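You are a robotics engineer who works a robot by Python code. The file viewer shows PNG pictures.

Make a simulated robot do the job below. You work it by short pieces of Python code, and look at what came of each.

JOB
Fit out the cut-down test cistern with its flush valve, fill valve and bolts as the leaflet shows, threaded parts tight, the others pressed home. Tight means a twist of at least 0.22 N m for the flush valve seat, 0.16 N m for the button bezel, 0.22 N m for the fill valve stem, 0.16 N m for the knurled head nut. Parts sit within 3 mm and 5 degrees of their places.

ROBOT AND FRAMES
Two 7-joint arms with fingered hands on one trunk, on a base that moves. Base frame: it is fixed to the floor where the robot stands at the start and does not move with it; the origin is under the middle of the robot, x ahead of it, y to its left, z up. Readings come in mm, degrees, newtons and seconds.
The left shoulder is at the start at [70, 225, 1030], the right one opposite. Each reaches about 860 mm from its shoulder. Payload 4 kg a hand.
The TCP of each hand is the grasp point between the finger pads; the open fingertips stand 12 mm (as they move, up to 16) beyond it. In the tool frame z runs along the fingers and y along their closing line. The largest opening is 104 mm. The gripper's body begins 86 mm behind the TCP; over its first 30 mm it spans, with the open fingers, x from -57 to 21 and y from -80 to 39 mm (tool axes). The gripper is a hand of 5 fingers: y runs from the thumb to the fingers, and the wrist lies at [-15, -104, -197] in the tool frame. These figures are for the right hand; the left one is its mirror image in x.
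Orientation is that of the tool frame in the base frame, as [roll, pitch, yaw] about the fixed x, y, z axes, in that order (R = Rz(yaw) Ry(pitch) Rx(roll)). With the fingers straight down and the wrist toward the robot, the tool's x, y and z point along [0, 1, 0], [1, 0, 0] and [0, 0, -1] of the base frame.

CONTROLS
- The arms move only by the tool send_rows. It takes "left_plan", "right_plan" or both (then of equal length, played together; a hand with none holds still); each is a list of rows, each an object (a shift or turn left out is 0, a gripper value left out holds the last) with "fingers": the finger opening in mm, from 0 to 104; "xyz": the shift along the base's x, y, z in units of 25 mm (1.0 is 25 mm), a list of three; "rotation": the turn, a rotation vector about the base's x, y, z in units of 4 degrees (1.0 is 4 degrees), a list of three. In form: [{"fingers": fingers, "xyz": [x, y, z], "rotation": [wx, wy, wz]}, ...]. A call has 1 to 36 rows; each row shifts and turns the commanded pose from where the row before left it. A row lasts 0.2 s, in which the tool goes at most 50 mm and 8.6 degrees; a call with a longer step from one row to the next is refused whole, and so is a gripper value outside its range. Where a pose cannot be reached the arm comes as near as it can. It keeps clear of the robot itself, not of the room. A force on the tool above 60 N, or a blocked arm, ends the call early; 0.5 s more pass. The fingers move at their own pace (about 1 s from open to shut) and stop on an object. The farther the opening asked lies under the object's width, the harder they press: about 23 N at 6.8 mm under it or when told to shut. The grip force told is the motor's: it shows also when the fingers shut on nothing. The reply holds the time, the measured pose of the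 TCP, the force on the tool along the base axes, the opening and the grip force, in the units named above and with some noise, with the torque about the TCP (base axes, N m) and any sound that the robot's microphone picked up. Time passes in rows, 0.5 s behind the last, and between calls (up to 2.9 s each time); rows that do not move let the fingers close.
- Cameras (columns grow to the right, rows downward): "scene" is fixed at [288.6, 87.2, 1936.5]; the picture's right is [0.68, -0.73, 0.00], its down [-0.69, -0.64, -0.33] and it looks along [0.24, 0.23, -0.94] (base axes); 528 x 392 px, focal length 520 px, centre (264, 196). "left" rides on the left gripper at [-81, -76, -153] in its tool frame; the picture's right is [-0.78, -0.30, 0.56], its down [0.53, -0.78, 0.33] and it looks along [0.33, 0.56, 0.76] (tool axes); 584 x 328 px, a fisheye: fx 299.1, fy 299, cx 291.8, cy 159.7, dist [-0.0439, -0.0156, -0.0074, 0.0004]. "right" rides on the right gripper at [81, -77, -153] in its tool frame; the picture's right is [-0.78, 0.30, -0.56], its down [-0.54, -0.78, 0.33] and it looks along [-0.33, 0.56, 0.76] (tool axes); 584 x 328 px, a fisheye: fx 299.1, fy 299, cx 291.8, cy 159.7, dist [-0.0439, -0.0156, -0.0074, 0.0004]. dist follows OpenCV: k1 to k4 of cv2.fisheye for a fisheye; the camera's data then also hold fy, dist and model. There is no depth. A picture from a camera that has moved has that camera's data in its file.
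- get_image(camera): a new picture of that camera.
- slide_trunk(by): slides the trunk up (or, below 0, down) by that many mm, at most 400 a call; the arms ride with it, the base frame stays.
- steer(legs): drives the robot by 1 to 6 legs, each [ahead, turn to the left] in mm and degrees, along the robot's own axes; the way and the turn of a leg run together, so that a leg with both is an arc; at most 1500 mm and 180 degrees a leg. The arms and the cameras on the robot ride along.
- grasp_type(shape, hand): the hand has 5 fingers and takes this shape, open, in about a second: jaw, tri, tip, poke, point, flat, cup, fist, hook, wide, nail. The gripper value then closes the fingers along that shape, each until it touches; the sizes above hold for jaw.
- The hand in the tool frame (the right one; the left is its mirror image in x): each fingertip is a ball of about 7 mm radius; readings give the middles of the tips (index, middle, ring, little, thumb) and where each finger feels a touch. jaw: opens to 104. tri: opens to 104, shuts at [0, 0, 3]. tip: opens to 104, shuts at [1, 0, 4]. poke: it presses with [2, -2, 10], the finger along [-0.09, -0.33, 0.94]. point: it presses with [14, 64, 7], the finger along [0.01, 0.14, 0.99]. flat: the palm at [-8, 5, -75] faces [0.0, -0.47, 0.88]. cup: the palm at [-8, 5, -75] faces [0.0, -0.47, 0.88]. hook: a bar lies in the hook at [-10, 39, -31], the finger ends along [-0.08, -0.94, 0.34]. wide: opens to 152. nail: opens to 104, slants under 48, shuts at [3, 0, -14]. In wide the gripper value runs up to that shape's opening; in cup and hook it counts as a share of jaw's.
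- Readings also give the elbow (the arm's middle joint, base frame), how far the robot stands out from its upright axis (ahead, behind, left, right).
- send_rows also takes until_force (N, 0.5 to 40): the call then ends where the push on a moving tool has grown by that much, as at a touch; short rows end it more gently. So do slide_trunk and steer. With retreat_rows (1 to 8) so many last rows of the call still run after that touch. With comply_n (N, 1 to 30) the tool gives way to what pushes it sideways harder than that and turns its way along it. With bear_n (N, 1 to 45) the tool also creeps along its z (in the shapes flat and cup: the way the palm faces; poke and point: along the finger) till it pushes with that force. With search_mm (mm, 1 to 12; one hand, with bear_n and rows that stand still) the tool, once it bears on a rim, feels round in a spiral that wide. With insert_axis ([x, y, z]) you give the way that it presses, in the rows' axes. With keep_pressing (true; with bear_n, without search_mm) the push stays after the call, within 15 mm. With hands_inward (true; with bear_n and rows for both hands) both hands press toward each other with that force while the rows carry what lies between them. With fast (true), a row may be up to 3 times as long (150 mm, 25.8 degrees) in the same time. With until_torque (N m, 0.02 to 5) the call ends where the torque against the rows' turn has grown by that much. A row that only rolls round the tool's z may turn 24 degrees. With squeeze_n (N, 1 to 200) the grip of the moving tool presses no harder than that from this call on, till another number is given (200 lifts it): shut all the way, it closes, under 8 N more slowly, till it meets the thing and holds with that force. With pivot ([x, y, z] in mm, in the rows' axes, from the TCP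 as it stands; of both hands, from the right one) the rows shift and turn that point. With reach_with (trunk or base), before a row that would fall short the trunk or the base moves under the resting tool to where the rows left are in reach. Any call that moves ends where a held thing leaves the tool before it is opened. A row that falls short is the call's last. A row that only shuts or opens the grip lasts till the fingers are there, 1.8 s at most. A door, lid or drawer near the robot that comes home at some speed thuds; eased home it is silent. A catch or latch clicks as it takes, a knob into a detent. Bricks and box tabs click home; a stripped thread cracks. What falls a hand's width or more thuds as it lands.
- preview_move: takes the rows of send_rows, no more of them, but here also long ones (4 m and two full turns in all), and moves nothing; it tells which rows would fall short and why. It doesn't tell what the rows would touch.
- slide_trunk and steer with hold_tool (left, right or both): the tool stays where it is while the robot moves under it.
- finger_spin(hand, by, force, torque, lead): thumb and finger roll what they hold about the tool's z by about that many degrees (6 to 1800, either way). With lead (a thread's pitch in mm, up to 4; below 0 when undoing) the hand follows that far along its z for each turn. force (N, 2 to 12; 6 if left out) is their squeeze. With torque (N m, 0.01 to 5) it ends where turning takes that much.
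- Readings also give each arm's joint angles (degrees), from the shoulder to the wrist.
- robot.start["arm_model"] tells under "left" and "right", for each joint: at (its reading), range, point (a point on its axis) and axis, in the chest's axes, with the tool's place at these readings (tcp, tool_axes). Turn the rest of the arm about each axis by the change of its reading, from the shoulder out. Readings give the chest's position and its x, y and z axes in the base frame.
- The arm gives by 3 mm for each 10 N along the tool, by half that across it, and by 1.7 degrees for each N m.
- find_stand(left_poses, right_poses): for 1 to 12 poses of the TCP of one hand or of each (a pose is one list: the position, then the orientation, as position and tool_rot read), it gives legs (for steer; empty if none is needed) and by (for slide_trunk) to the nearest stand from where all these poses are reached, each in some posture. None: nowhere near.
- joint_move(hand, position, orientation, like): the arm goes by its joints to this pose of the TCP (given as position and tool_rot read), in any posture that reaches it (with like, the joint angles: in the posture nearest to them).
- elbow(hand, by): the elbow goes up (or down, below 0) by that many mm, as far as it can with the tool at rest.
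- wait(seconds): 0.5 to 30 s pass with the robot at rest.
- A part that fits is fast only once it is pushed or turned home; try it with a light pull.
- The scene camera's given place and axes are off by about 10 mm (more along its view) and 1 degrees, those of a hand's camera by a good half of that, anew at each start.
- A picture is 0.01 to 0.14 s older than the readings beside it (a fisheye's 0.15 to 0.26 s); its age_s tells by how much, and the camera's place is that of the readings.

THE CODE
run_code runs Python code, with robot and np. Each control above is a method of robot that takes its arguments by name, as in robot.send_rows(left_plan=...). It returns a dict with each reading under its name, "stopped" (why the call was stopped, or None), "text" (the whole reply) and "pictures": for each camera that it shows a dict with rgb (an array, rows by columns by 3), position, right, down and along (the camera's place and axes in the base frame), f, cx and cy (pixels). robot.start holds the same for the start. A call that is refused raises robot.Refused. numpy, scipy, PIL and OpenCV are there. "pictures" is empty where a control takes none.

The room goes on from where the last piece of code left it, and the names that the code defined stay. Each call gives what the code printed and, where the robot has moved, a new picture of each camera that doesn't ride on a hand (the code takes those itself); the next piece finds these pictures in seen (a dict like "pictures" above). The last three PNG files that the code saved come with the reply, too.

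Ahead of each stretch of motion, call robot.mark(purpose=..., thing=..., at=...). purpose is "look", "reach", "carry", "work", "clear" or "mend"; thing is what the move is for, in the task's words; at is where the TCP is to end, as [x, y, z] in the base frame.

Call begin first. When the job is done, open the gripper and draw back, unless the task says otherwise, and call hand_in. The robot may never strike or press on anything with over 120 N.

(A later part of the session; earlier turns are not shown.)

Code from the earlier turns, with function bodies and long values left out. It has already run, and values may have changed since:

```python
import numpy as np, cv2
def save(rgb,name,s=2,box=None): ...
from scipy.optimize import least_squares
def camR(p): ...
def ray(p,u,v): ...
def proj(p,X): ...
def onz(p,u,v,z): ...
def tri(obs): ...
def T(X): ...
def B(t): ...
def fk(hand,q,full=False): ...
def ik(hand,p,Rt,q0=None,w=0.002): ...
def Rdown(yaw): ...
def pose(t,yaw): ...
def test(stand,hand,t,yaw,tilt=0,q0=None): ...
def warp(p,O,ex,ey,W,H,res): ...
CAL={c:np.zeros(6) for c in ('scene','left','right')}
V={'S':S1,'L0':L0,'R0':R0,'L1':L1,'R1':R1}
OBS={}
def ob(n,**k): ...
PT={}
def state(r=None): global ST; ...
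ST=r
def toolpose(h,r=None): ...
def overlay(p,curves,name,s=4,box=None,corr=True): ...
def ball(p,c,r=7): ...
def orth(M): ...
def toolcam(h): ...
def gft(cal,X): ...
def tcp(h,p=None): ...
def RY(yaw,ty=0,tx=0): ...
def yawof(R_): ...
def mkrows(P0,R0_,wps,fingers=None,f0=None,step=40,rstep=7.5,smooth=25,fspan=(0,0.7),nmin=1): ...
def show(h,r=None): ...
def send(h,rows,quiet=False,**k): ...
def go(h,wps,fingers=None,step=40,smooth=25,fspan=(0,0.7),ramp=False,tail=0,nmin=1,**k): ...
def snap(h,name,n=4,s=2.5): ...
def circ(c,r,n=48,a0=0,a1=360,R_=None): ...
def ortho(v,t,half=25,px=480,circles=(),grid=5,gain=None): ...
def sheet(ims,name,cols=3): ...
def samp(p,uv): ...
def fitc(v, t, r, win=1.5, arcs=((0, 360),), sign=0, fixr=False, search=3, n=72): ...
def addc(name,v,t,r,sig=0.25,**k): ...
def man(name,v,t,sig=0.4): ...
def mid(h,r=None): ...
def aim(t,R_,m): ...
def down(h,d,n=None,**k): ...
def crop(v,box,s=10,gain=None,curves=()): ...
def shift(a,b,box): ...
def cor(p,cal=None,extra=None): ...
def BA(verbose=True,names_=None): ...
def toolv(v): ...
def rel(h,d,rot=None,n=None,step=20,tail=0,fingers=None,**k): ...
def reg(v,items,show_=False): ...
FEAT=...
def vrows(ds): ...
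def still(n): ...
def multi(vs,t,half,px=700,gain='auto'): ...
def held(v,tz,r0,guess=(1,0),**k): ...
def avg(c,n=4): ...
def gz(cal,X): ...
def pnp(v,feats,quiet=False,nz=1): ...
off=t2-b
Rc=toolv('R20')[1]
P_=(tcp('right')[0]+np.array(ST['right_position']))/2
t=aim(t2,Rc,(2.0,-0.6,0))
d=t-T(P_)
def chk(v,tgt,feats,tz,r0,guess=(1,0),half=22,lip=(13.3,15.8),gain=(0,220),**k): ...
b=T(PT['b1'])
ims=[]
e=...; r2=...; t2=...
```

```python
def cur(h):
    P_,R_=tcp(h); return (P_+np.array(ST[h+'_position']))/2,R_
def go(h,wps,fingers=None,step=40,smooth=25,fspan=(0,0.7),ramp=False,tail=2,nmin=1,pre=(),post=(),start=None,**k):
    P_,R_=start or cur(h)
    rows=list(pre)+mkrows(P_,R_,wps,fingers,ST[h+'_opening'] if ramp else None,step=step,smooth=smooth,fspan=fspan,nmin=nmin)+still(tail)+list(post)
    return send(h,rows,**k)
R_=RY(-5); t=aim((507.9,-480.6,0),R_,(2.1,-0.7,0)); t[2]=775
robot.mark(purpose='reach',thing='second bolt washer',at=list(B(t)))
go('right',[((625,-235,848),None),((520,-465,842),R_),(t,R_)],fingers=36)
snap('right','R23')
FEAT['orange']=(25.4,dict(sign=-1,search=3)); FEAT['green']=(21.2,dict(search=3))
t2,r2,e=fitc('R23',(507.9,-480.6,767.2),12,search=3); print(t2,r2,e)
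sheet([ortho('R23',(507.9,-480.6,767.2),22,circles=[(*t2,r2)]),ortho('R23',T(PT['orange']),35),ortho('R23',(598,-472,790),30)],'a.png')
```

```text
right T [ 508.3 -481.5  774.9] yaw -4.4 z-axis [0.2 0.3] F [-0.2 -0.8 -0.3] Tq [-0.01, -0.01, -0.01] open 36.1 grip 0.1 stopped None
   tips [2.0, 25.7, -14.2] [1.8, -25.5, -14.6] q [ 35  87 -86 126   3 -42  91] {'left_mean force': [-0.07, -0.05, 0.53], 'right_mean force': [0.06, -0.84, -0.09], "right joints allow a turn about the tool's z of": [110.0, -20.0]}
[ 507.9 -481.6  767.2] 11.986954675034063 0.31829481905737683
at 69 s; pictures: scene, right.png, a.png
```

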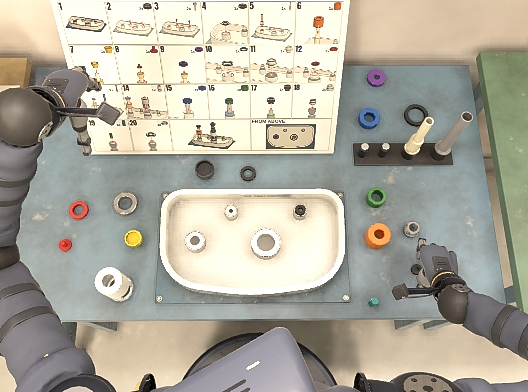

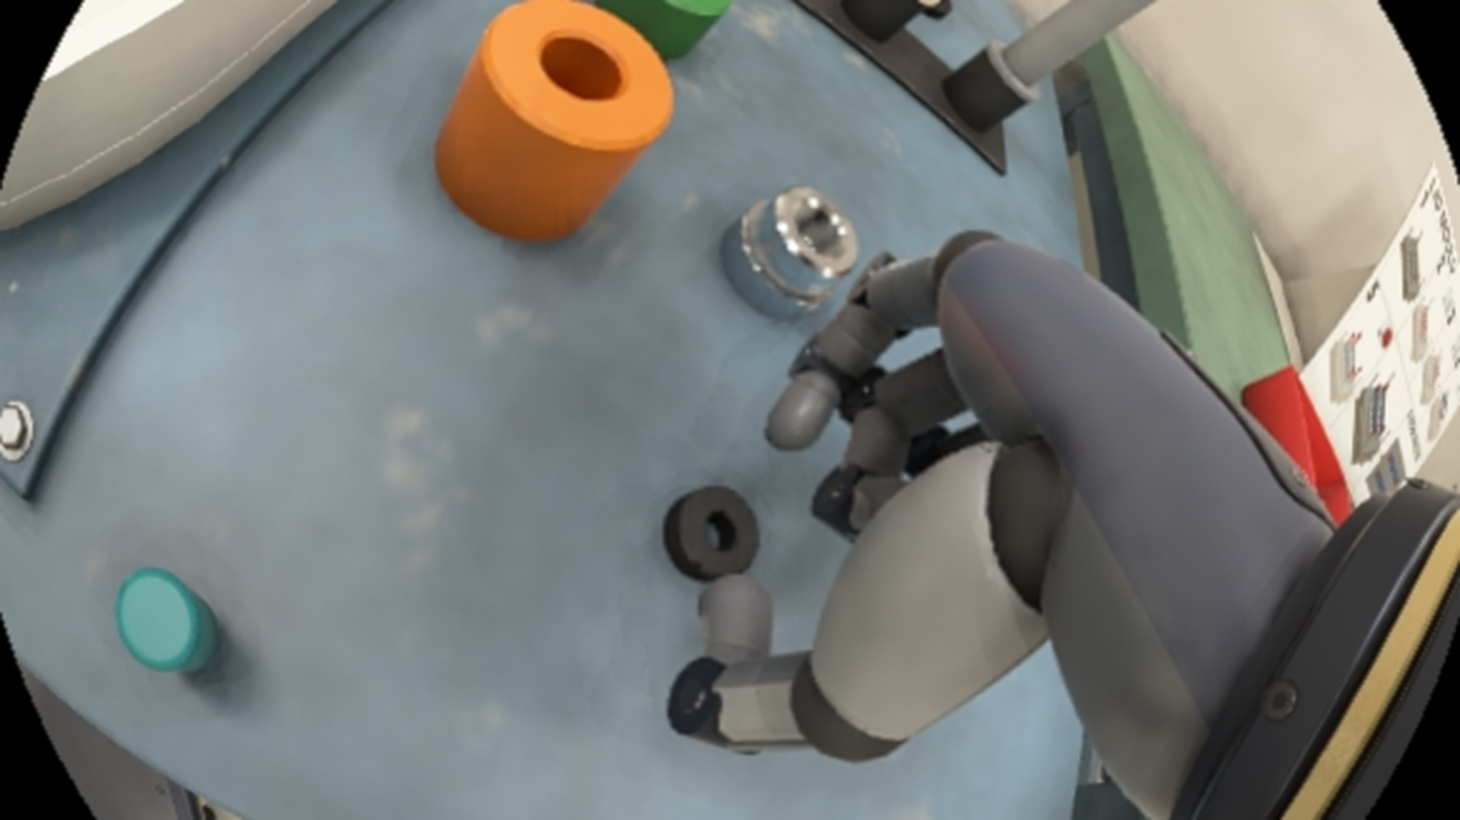

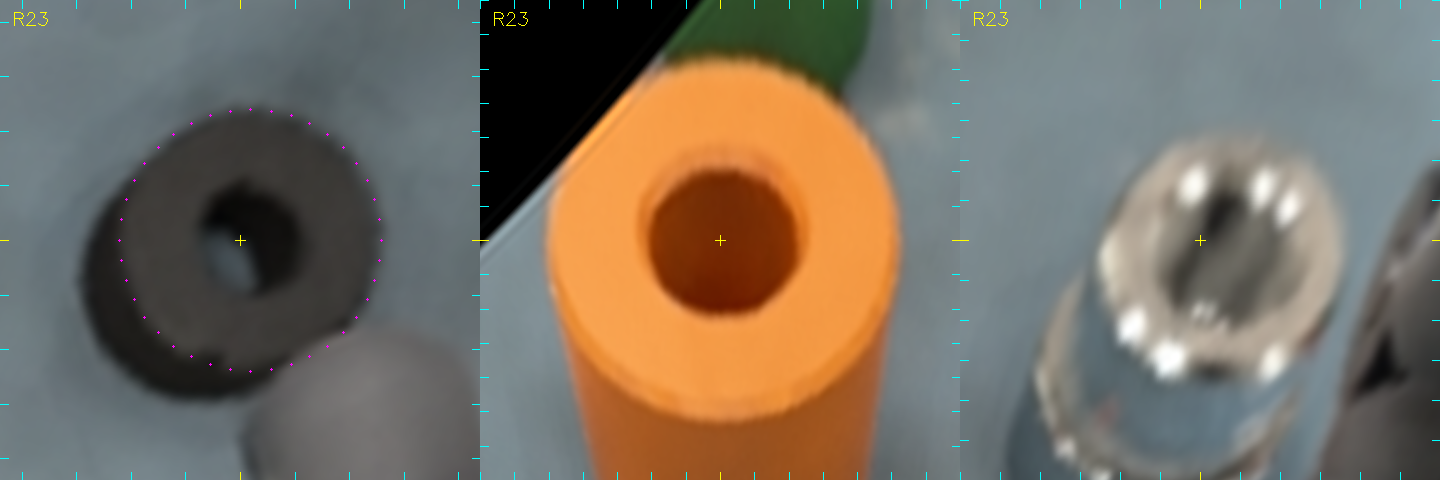

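```python
P_,Rc=toolv('R23'); t=aim(t2,Rc,(2.2,-0.4,0)); t[2]=755.0; d=t-T(P_); print(d)
r=send('right',vrows([d*0.6,d*0.4])+still(1)+[{'fingers':0}]+still(1),squeeze_n=8)
snap('right','R24',s=0)
assert 14<ST['right_opening']<20
R_=RY(15); t=aim(T(PT['b2'])+[0,0,12],R_,(1.8,-0.3,-4.2))
robot.mark(purpose='carry',thing='second bolt washer',at=list(B(t)))
P_,Rc=cur('right')
go('right',[(T(P_)+[0,0,90],None),((610,-130,850),RY(10)),(t+[0,0,25],R_),(t,R_)],pre=vrows([(0,0,6)]),start=(P_+[0,0,6],Rc),smooth=30)
snap('right','R25')
```

```text
[ -0.2  -2.3 -19.9]
right T [ 508.  -483.7  756. ] yaw -4.5 z-axis [0.2 0.2] F [-0.9 -0.2  1.4] Tq [0.04, 0.04, 0.02] open 18.1 grip 7.3 stopped None
   tips [2.7, 15.9, -14.0] [2.6, -17.4, -15.5] q [ 34  84 -87 122   0 -41  94] {'left_mean force': [0.37, 0.16, 0.04], 'right_mean force': [-0.02, 0.01, 0.33], 'right_touch': [[3.0, 11.0, -12.1], None, None, None, [4.8, -12.6, -11.3]], "right joints allow a turn about the tool's z of": [120.0, -30.0]}
right T [638.6 -56.5 814.3] yaw 14.8 z-axis [-0.1 -0.3] F [ 0.4 -0.1 -0.2] Tq [0.02, -0.03, 0.01] open 17.8 grip 7.5 stopped None
   tips [2.7, 15.9, -14.0] [2.6, -17.4, -15.5] q [ 56  15 -86  99  22 -78  72] {'left_mean force': [0.39, -0.36, 0.11], 'right_mean force': [-0.63, -0.24, -0.3], 'right_touch': [[3.2, 11.8, -10.8], None, None, None, [3.8, -11.9, -10.4]], "right joints allow a turn about the tool's z of": [120.0, -170.0]}
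at 76 s; pictures: scene, right.png
```

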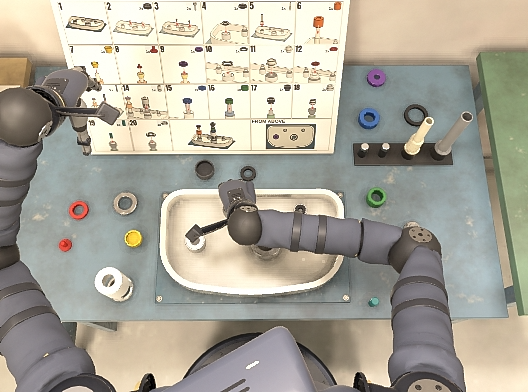

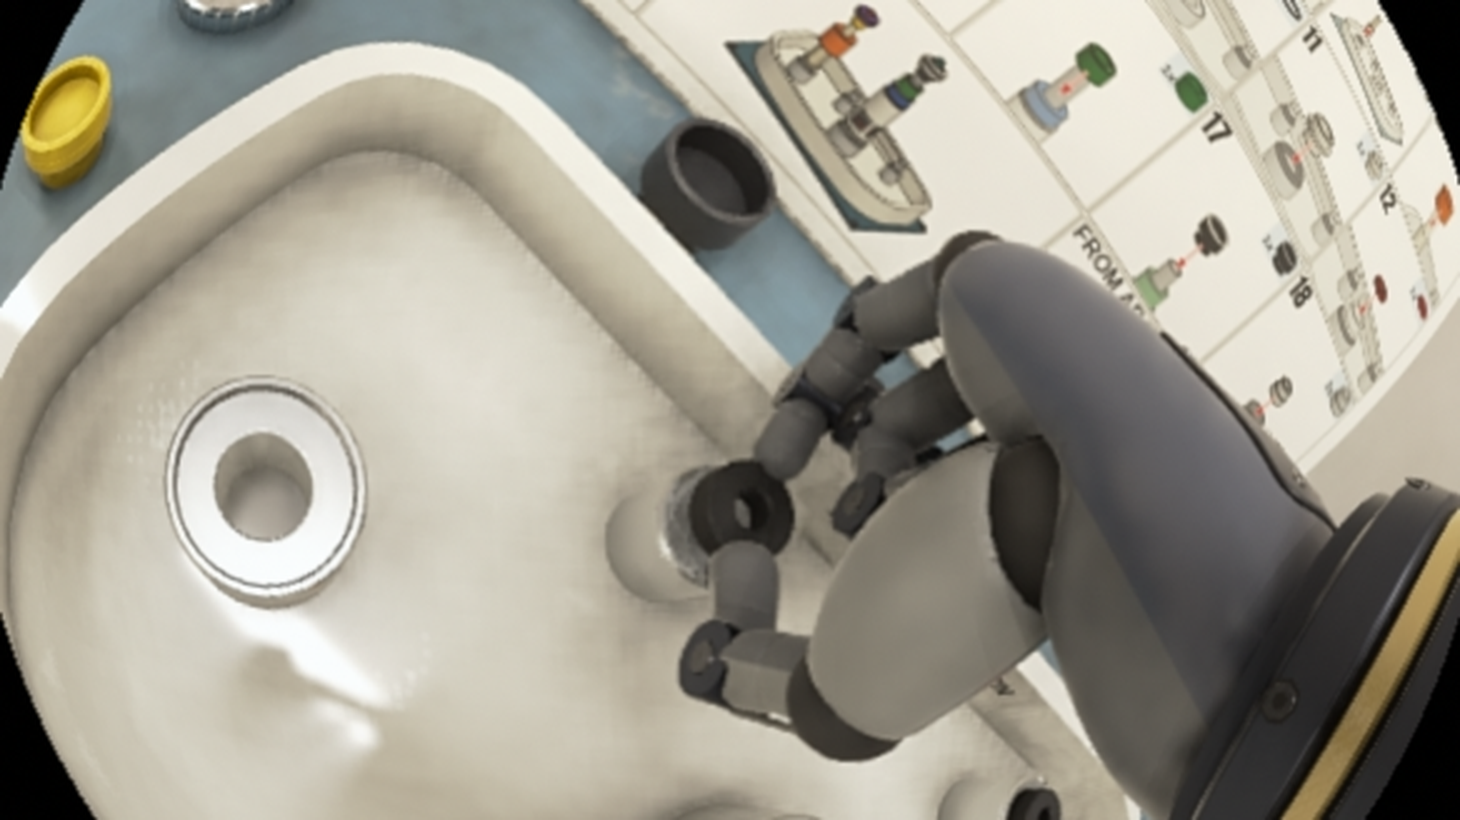

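```python
reg('R25',['bossL'],True)
addc('wash2','R23',T(PT['wash2']),12); addc('orange','R23',T(PT['orange']),25.4,sign=-1,sig=0.5); addc('teal','R23',T(PT['teal']),8,sign=-1)
BA(False,['b2','bossL','orange','teal'])
b=T(PT['b2']); t2=held('R25',-11.5,12,(3,0),search=2); print(t2-b)
sheet([ortho('R25',b+[0,0,1],22,px=660,circles=[(*(b+[0,0,1]),x) for x in (13.3,15.8)]+[(*t2,12),(*(t2-[0,0,8]),12)],gain=(0,220)),ortho('R25',T(PT['bossL']),30,px=660,circles=[(*T(PT['bossL']),x) for x in (11,19.3,22)])],'a.png',2)
```

```text
bossL R25 [566.4  26.6 805.4] r 11.26 rms 0.09
wash2 R23 [ 507.9 -481.6  767.2] r 11.99 rms 0.32
orange R23 [ 580.9 -393.4  802.9] r 25.99 rms 0.27
teal R23 [ 432.  -374.5  797.3] r 6.79 rms 0.09
cost 87.7 n 168
scene [-10.58, -4.49, -11.85, -0.06, 0.19, -0.23, -0.0, 0.0, 0.0, 0.0]  
left [-4.8, 0.52, -8.38, -0.37, -0.23, 0.03, -0.0, -0.0, -0.0, -0.0]  
right [-1.57, 4.82, 6.9, 0.12, -0.02, -0.11, -0.0, 0.0, 0.0, -0.0]  
teal [ 431.9 -374.1  797. ] +- [0.8 0.6 0.9] {'S': 0.9, 'L0': 0.3, 'R0': 0.3, 'R2': 0.1, 'R23': 0.0}
orange [ 581.2 -393.   802.9] +- [0.8 0.5 0.9] {'S': 0.2, 'L0': 0.2, 'R1': 0.3, 'R2': 0.0, 'R23': 0.2}
b2 [637.  -54.2 805.9] +- [0.7 0.6 1. ] {'S': 0.3, 'L0': 0.4, 'R1': 0.1, 'L1': 0.2, 'R5': 0.0, 'R6': 0.1, 'R7': 0.0, 'R8': 0.1, 'R9': 0.1, 'R10': 0.0, 'R11': 0.1, 'R12': 0.1, 'R13': 0.1, 'R14': 0.0, 'R15': 0.0, 'R16': 0.0, 'R17': 0.0, 'R18': 0.1}
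bossL [566.5  25.9 805.3] +- [0.7 0.7 1.8] {'S': 0.1, 'R1': 0.1, 'L1': 0.1, 'R25': 0.0}
R25 tool [638.7 -57.1 814.3] part [636.8 -53.8 825.8] r 11.94 rms 0.28 in tool [  3.7  -1.  -11.5]
[-0.1  0.5 19.9]
at 76 s; pictures: reg.png, a.png
```

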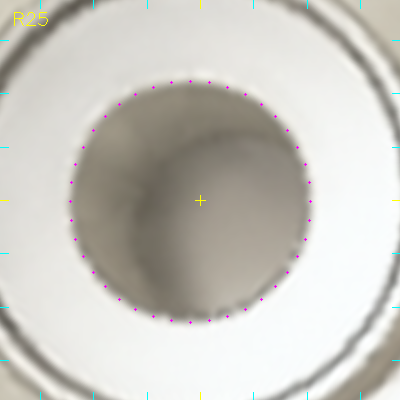

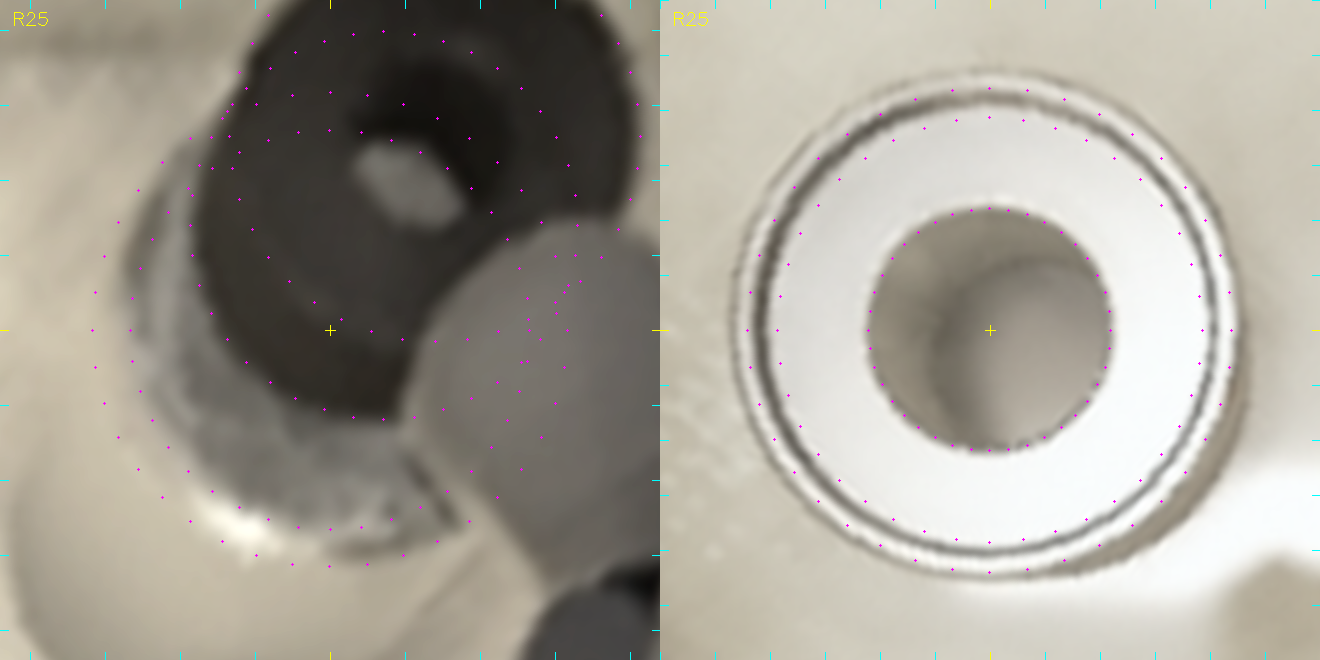

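```python
robot.mark(purpose='carry',thing='second bolt washer',at=list(B([639.4,-57.7,802])))
r=send('right',vrows([(0.7,-0.6,-5),(0,0,-3.5)]+[(0,0,-1.5)]*5),until_force=3)
r=state(robot.wait(seconds=0.5))
chk('R26','b2',['bossL'],-11.5,12,(3.7,-1))
```

```text
right T [639.  -58.  804.2] yaw 14.8 z-axis [-0.1 -0.2] F [-0.2  0.1  1.3] Tq [-0.04, 0.03, 0.01] open 17.4 grip 7.6 stopped stopped in row 5 (right hand): the force on the tool changed by as much as was asked; the commanded pose now lies on the row's line, as far along as the tool got
   tips [2.7, 15.9, -14.0] [1.6, -16.7, -14.8] q [ 56  15 -86  98  22 -76  72] {'right_touch': [[2.9, 10.9, -9.6], None, None, None, [4.2, -12.4, -10.9]], "right joints allow a turn about the tool's z of": [110.0, -160.0], 'stopped in row 5 (right hand)': "the force on the tool changed by as much as was asked; the commanded pose now lies on the row's line, as far along as the tool got"}
  shift [0.5 0.7 0.2] cost 1.7 tool [639.6 -57.3 804.4]
R26 tool [639.6 -57.3 804.4] part [637.6 -54.3 815.9] r 12.12 rms 0.34 in tool [  3.4  -1.3 -11.5]
offset [ 0.6 -0.1 10. ]
at 78 s; pictures: scene, a.png
```

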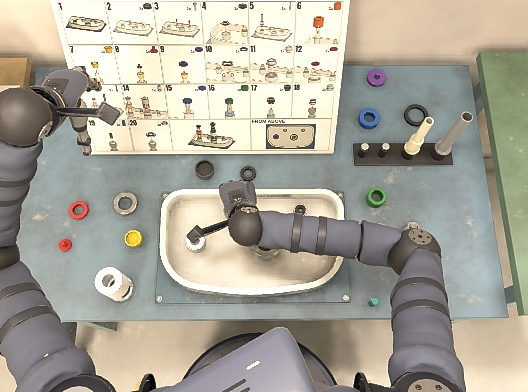

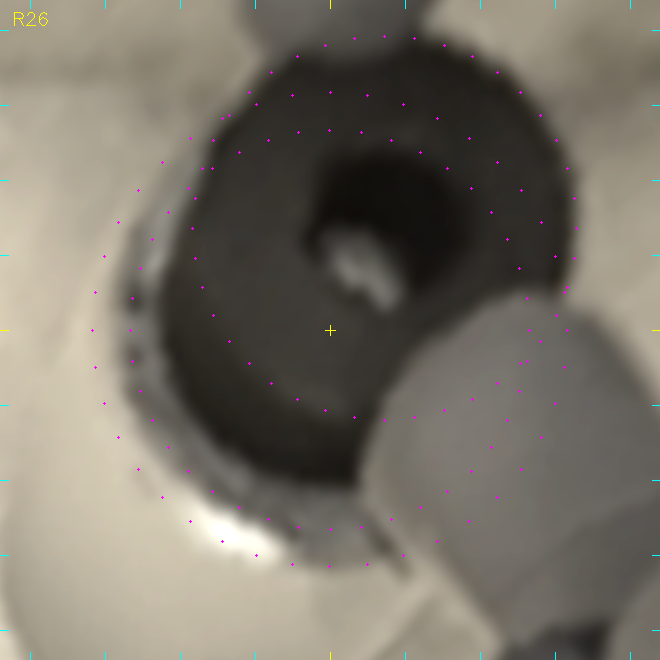

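```python
r=send('right',vrows([(-1.1,0.3,0),(0,0,-1.5),(0,0,-1.5)])+still(3))
chk('R27','b2',['bossL'],-11.5,12,(3.7,-1))
```

```text
right T [638.2 -58.2 803.5] yaw 14.8 z-axis [-0.2 -0.1] F [ 0.2 -0.1  5.1] Tq [0.01, 0.06, 0.02] open 18.1 grip 8.1 stopped None
   tips [2.7, 15.9, -14.0] [2.0, -17.2, -16.4] q [ 56  15 -86  98  21 -76  72] {'left_mean force': [0.37, -0.04, -0.1], 'right_mean force': [1.49, 0.22, 4.82], 'right_touch': [[2.8, 11.5, -11.3], None, None, None, [3.7, -11.6, -10.5]], "right joints allow a turn about the tool's z of": [110.0, -160.0]}
  shift [0.4 1.  0.3] cost 2.9 tool [638.6 -57.  803.7]
R27 tool [638.6 -57.  803.7] part [637.5 -54.2 815.2] r 12.04 rms 0.30 in tool [  3.   -0.3 -11.5]
offset [0.6 0.1 9.3]
at 79 s; pictures: scene, a.png
```

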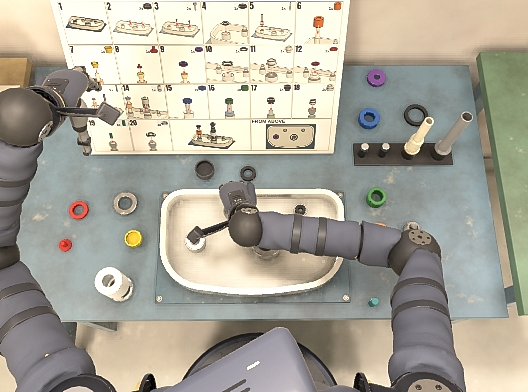

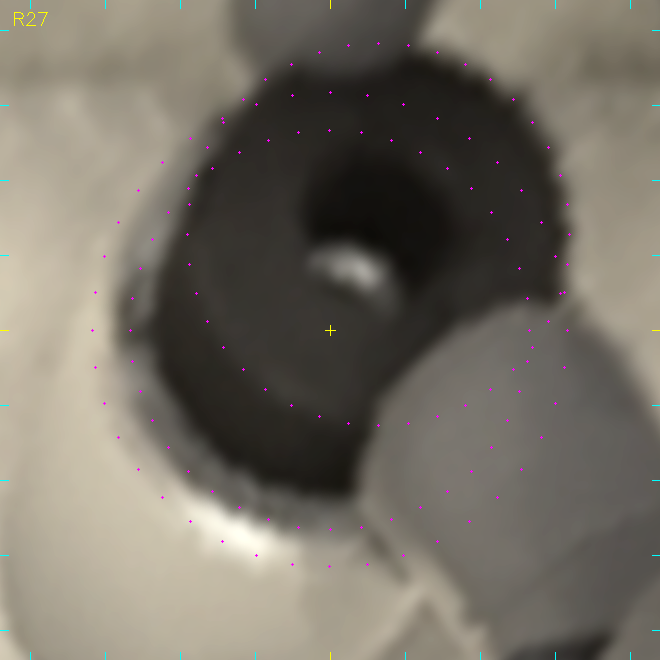

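```python
r=send('right',vrows([(0,0,3.5),(-0.8,0,0.5),(0,0,-1.5),(0,0,-1)])+still(3))
chk('R28','b2',['bossL'],-11.5,12,(3.7,-1))
```

```text
right T [637.2 -58.1 803.4] yaw 14.8 z-axis [-0.1 -0.1] F [-0.3 -0.1  2.2] Tq [0.01, 0.06, -0.01] open 17.8 grip 7.5 stopped None
   tips [2.7, 15.9, -14.0] [2.1, -16.3, -14.8] q [ 56  15 -86  98  22 -77  72] {'left_mean force': [-0.11, -0.03, -0.13], 'right_mean force': [0.06, -0.42, 2.57], 'right_touch': [[3.0, 12.3, -11.1], None, None, None, [4.3, -12.4, -10.4]], "right joints allow a turn about the tool's z of": [110.0, -160.0]}
  shift [0.4 1.2 0.3] cost 3.9 tool [637.7 -56.8 803.7]
R28 tool [637.7 -56.8 803.7] part [636.  -53.7 815.2] r 12.12 rms 0.33 in tool [  3.4  -0.8 -11.5]
offset [-0.9  0.5  9.3]
at 81 s; pictures: scene, a.png
```

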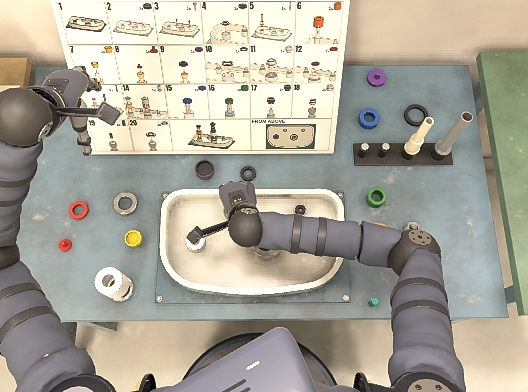

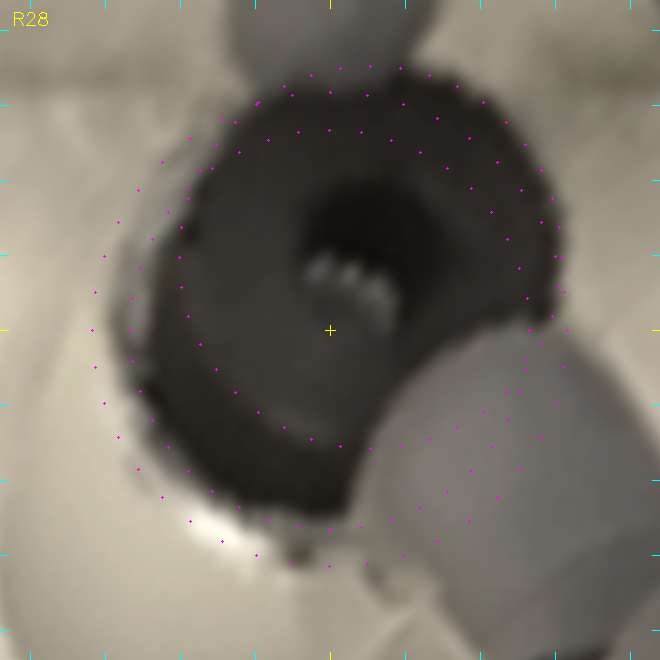

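```python
robot.mark(purpose='clear',thing='second bolt washer',at=list(B([637,-57,825])))
r=send('right',vrows([(0,0.3,0.8)])+[{'fingers':33}]+vrows([(0,0,6),(0,0,14)])+still(2))
snap('right','R29',s=0); pnp('R29',['bossL']); b=T(PT['b2'])
t2,r2,e=fitc('R29',b+[0,0,8],12,search=2); print(t2-b,r2,e)
sheet([ortho('R29',b+[0,0,1],22,px=660,circles=[(*(b+[0,0,1]),x) for x in (13.3,15.8)]+[(*(b+[0,0,8]),12)],gain=(0,220)),ortho('R22',T(PT['b1'])+[0,0,1],22,px=660,gain=(0,220))],'a.png',2)
```

```text
right T [636.5 -58.4 824.3] yaw 14.7 z-axis [-0.  -0.3] F [ 0.6  0.4 -0.1] Tq [-0.04, 0.04, 0.02] open 33.4 grip 0.0 stopped None
   tips [1.9, 24.2, -13.6] [0.4, -24.3, -14.7] q [ 57  15 -85 100  23 -79  72] {'left_mean force': [0.05, -0.22, -0.15], 'right_mean force': [-0.31, -0.29, 0.29], "right joints allow a turn about the tool's z of": [120.0, -170.0]}
   bossL [ 0. -0.  0.] r 11.26 rms 0.09
  shift [-0.1  1.2  0.2] cost 3.3 tool [636.4 -57.1 824.5]
[ 0.3 -1.1  8. ] 12.171987774887107 0.30354535445831976
at 83 s; pictures: scene, a.png
```

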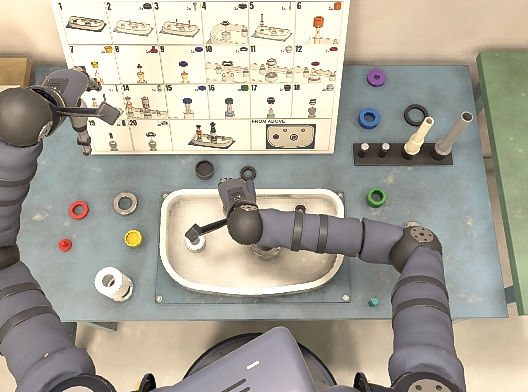

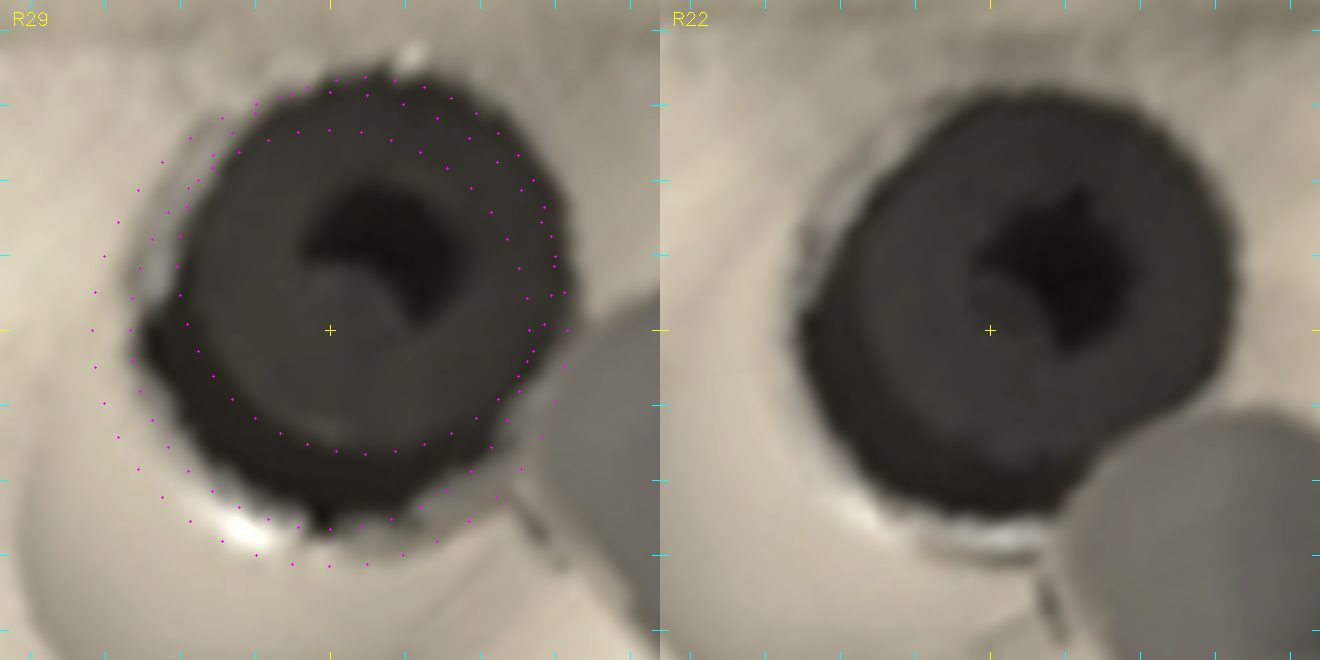

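```python
def onF(v,u,w,f):
    o,d=ray(cor(V[v]),u,w); o,d=T(o),T(d); return o+d*(f-o[0])/d[0]
print('stem top',onF('S0',1287/3,362/3,799),'tube top',onF('S0',1402/3,350/3,799))
print('stem top R5',onF('R5',1349/2.5,428/2.5,799))
def side(v,t,half=(60,110),res=0.25,gain=None):
    # view on the vertical plane through t that faces the camera
    q=cor(V[v]); X=B(np.array(t,float)); d=X-q['position']; d[2]=0; d/=np.linalg.norm(d); ex=np.cross(d,[0,0,1.])
    W,H=int(2*half[0]/res),int(2*half[1]/res)
    im=warp(q,X-ex*half[0]+np.array([0,0,half[1]]),ex,np.array([0,0,-1.]),W,H,res)
    if gain: im=np.clip((im.astype(float)-gain[0])/(gain[1]-gain[0])*255,0,255).astype(np.uint8)
    im=np.ascontiguousarray(im)
    for z in range(int(np.ceil((t[2]-half[1])/10))*10,int(t[2]+half[1]),10):
        y=int((t[2]+half[1]-z)/res); cv2.line(im,(0,y),(10,y),(255,255,0),1); cv2.putText(im,str(z),(12,y+4),0,0.4,(255,255,0),1)
    for k in range(-int(half[0]//10),int(half[0]//10)+1):
        x=int(W/2+k*10/res); cv2.line(im,(x,H-10),(x,H),(255,255,0),1); cv2.line(im,(x,0),(x,10),(255,255,0),1)
    for y in range(0,H,12): im[y,W//2]=(255,0,255)
    cv2.putText(im,v,(W-50,25),0,0.5,(255,255,0),1)
    return im
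sheet([side('L0',(799,-493,860),(45,110)),side('S0',(799,-493,860),(45,110)),side('R23',(799,-563,860),(45,110)),side('L0',(799,-375,860),(45,110))],'a.png',4)
robot.mark(purpose='reach',thing='bolt',at=list(B([799,-375,830])))
r=state(robot.grasp_type(shape='tip',hand='right')); show('right')
print(r['right_fingertips'])
```

```text
stem top [ 799.  -489.7  937.9] tube top [ 799.  -566.5  955.9]
stem top R5 [ 799.  -492.3  938.6]
right T [636.6 -58.1 824.1] yaw 14.7 z-axis [-0.  -0.3] F [ 0.4 -0.7  0.9] Tq [0.01, -0.03, 0.04] open 95.7 grip 0.0 stopped None
   tips [0.1, 55.7, 2.3] [0.3, -59.0, 2.3] q [ 57  15 -85 100  23 -79  72] {}
[[0.1, 55.7, 2.3], [-9.3, -4.4, -47.4], [-24.7, -7.4, -56.5], [-35.8, -7.8, -62.3], [0.3, -59.0, 2.3]]
at 84 s; pictures: scene, a.png
```

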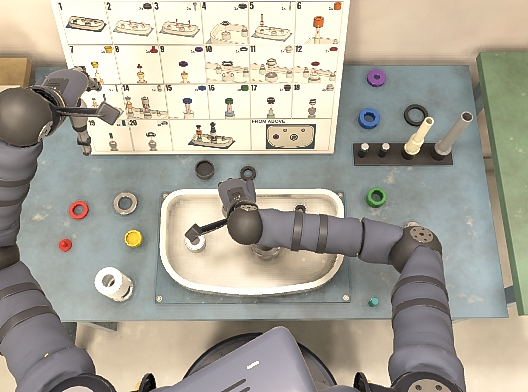

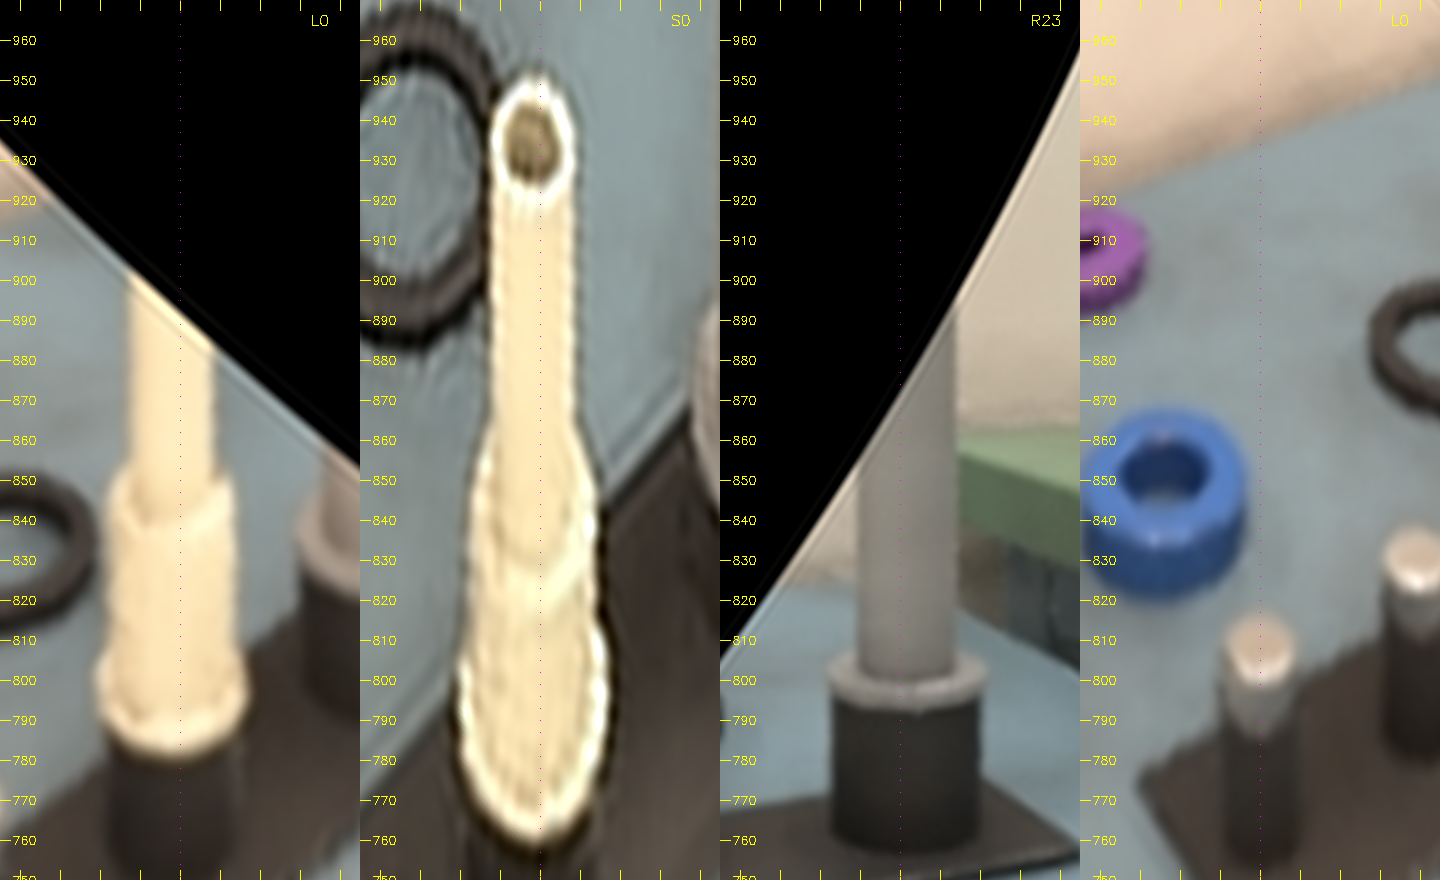

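```python
R_=RY(0)
go('right',[((640,-70,858),None),((740,-340,862),R_),((799,-375,850),R_),((799,-375,830),R_)],fingers=32,fspan=(0.1,0.7))
snap('right','R30')
```

```text
right T [ 798.5 -374.2  827.6] yaw 0.0 z-axis [-0.3  0.1] F [-0.4  1.1 -0.4] Tq [0.03, -0.03, 0.0] open 33.8 grip 0.0 stopped None
   tips [0.8, 22.8, 4.0] [0.9, -24.2, 3.0] q [ 60  44 -74  82  44 -54  46] {'left_mean force': [0.29, -0.03, 0.02], 'right_mean force': [0.47, 0.25, -0.27], "right joints allow a turn about the tool's z of": [110.0, -90.0]}
at 87 s; pictures: scene, right.png
```

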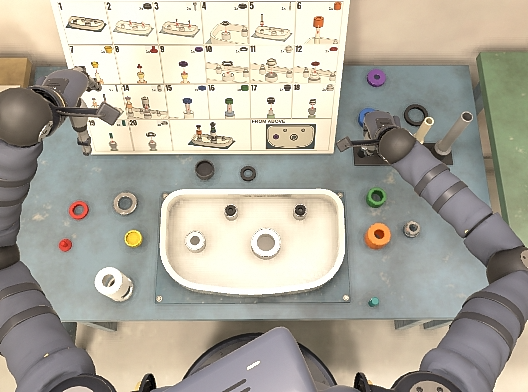

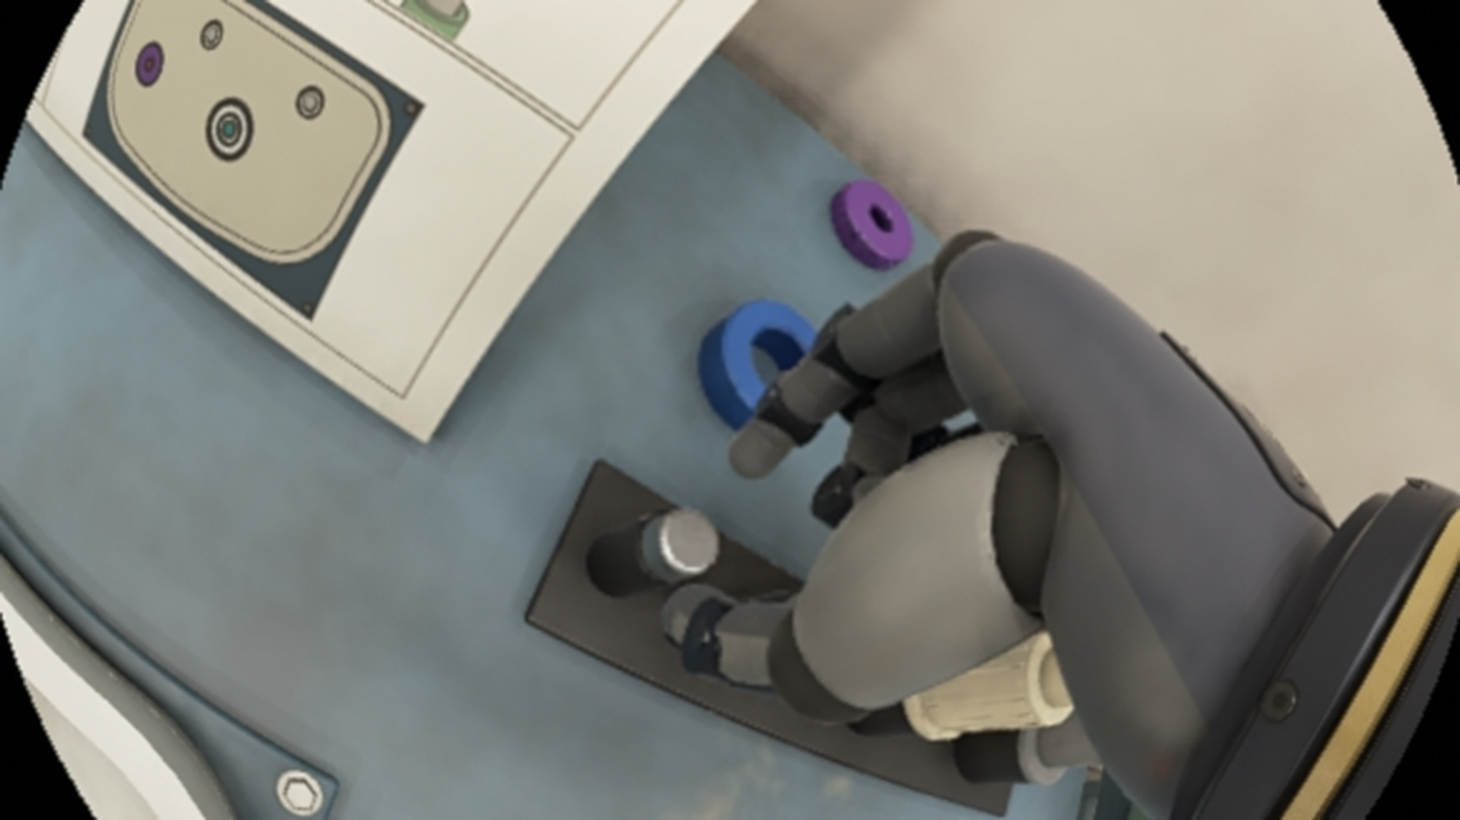

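```python
ims=[addc('bolt1','R30',T(PT['bolt1']),8.3,sign=-1,search=4)]
OBS['leafBR']['R30']=(428/2.5,443/2.5,0.7)
ims.append(ortho('R30',T(PT['purple']),35,px=400)); ims.append(ortho('R30',T(PT['blue']),35,px=400))
sheet(ims,'a.png')
BA(False,['bolt1','bolt2'])
b=T(PT['bolt1'])
sheet([side('R30',(b[0],b[1],790),(30,45),0.1),ortho('R30',b,22,px=900,circles=[(*b,9),(*(b-[0,0,11]),9)])],'b.png',2)
```

```text
bolt1 R30 [ 798.1 -374.   805.4] r 8.87 rms 0.24
cost 90.0 n 172
scene [-10.45, -5.15, -11.24, -0.09, 0.18, -0.23, -0.0, 0.0, 0.0, 0.0]  
left [-4.9, 0.42, -8.25, -0.4, -0.2, 0.04, -0.0, -0.0, -0.0, -0.0]  
right [-1.52, 4.82, 6.8, 0.12, -0.03, -0.12, -0.0, 0.0, 0.0, -0.0]  
bolt1 [ 798.9 -374.6  805.2] +- [1.8 0.6 2.5] {'S': 0.2, 'L0': 0.3, 'R1': 0.1, 'L1': 0.3, 'R30': 0.0}
bolt2 [ 798.7 -425.5  805.7] +- [2.7 0.9 3.2] {'S': 0.3, 'L0': 0.1, 'R1': 0.3}
at 87 s; pictures: a.png, b.png
```

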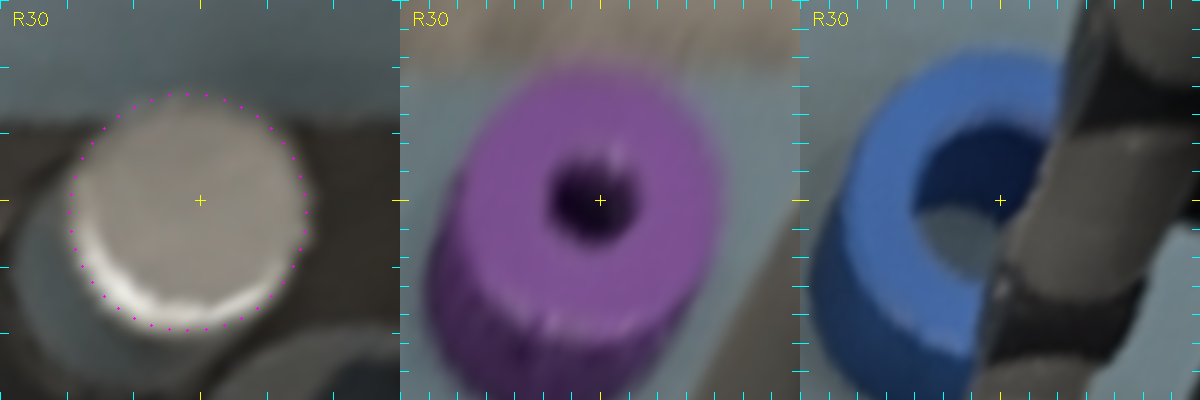

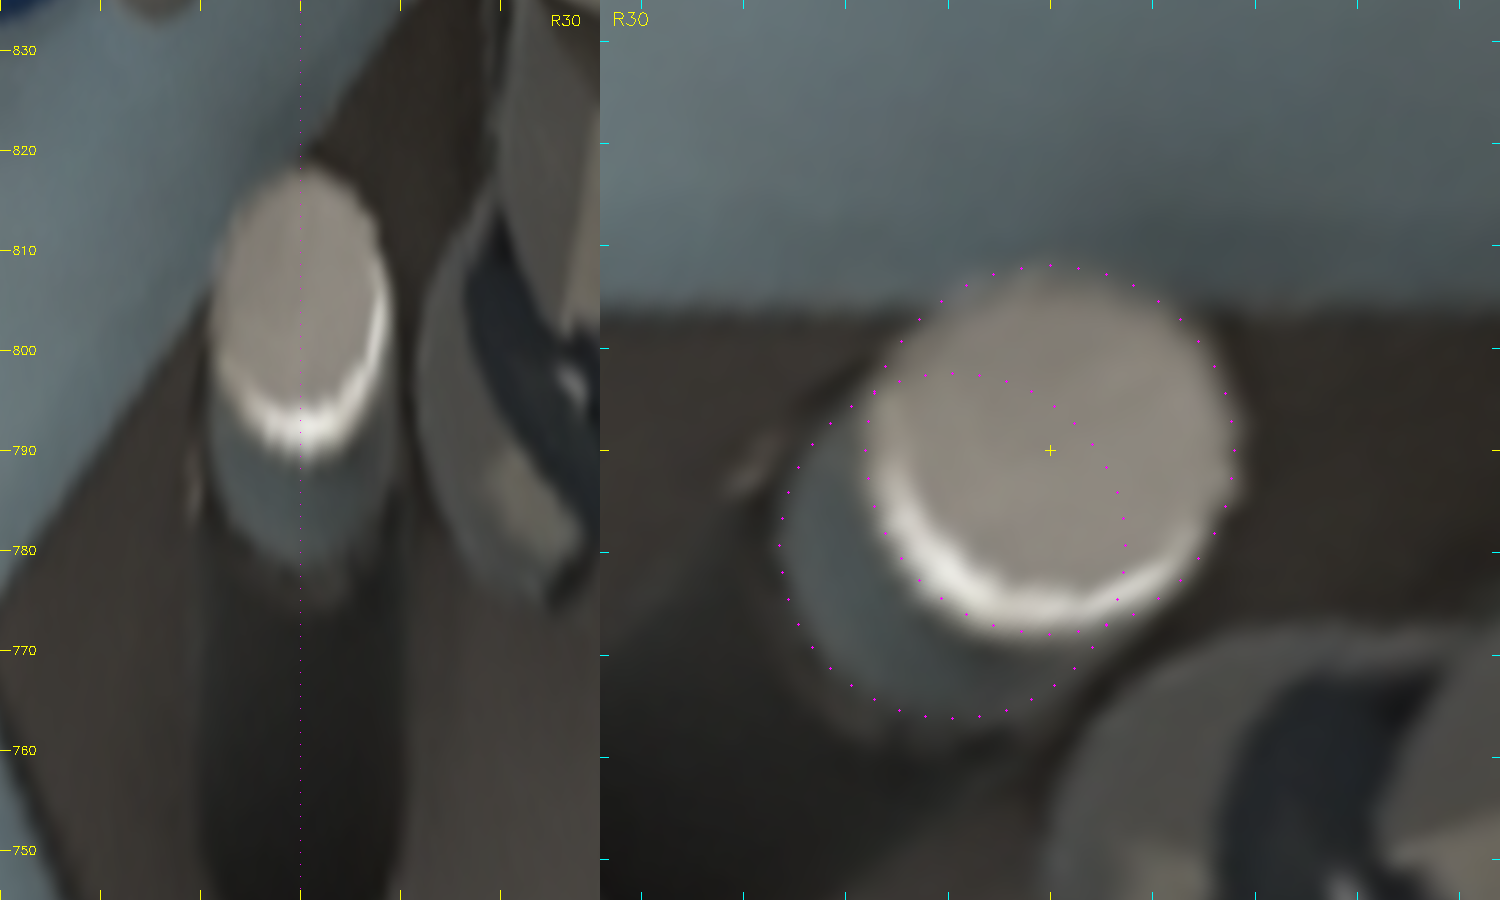

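```python
man('purple','R30',(1013.8+0,-428+1.2,770.7),0.6)
sheet([ortho(v,(799,-375,762),45,px=700,circles=[(799,-374.8,762,11)],gain=(10,130)) for v in ('R30','L0')],'a.png',2)
```

```text
at 87 s; pictures: a.png
```

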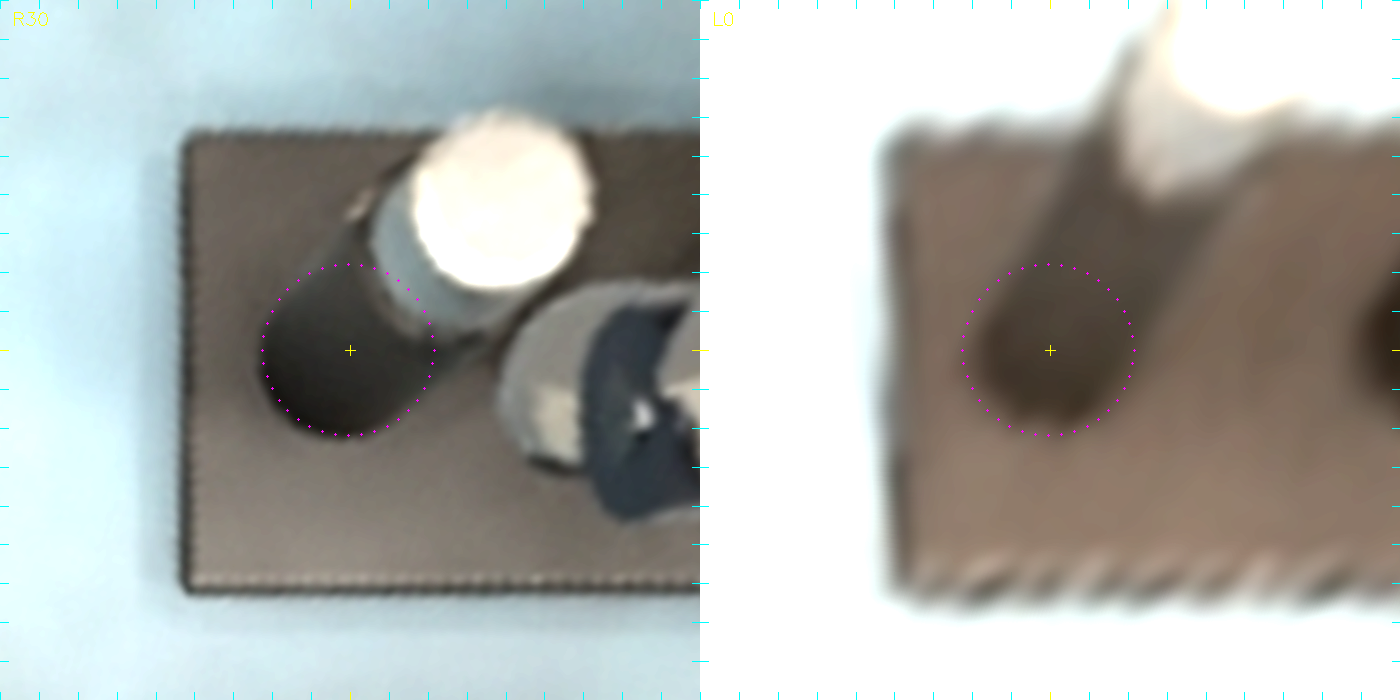

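```python
P_,Rc=toolv('R30'); t=aim((798.5,-374.3,802),Rc,(0.9,-0.5,3.5)); d=t-T(P_); print(d)
robot.mark(purpose='reach',thing='bolt',at=list(B(t)))
r=send('right',vrows([d*0.6,d*0.4])+still(1)+[{'fingers':0}]+still(1),squeeze_n=10)
snap('right','R31',s=0)
assert 12<ST['right_opening']<20
b=T(PT['b1']); R_=RY(0); t=aim((b[0],b[1],814+39+12),R_,(0.9,-0.5,3.5))
robot.mark(purpose='carry',thing='bolt',at=list(B(t)))
r=send('right',vrows([(0,0,8),(0,0,12),(0,0,15),(0,0,15)]),until_force=8)
assert r['stopped'] is None
P_,Rc=cur('right')
go('right',[(T(P_)+[-5,5,25],None),(t+[10,-10,14],R_),(t,R_)],step=35)
snap('right','R32')
```

```text
[ -0.   -0.7 -22.5]
right T [ 799.1 -375.3  807. ] yaw 0.1 z-axis [-0.3  0.1] F [ 0.  -0.6  1.1] Tq [0.0, -0.01, -0.04] open 16.2 grip 5.7 stopped None
   tips [1.0, 13.6, 4.6] [0.5, -14.6, 2.4] q [ 60  43 -76  79  43 -50  48] {'left_mean force': [0.1, 0.04, -0.11], 'right_mean force': [0.06, -0.15, 0.11], 'right_touch': [[2.7, 8.7, 4.4], None, None, None, [2.1, -8.7, 2.7]], "right joints allow a turn about the tool's z of": [110.0, -80.0]}
right T [ 798.6 -375.6  856. ] yaw 0.0 z-axis [-0.2  0.1] F [ 0.  -0.3 -0.6] Tq [0.01, 0.01, -0.01] open 14.6 grip 10.3 stopped None
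   tips [0.5, 12.9, 3.3] [-0.3, -14.0, 3.0] q [ 63  45 -74  84  46 -56  46] {'right_touch': [[0.7, 8.6, 2.7], None, None, None, [1.8, -8.9, 2.5]], "right joints allow a turn about the tool's z of": [120.0, -90.0]}
right T [ 639.3 -214.2  868.6] yaw 0.0 z-axis [-0.1  0.1] F [ 0.4 -0.1  0.1] Tq [-0.01, -0.0, -0.01] open 14.6 grip 9.8 stopped None
   tips [0.9, 12.5, 2.9] [-0.3, -14.0, 3.0] q [ 58  38 -80 119  28 -85  78] {'left_mean force': [-0.08, 0.13, 0.27], 'right_mean force': [-0.16, -0.16, -0.55], 'right_touch': [[1.2, 8.2, 3.5], None, None, None, [2.4, -8.4, 2.7]], "right joints allow a turn about the tool's z of": [100.0, -230.0]}
at 94 s; pictures: scene, right.png
```

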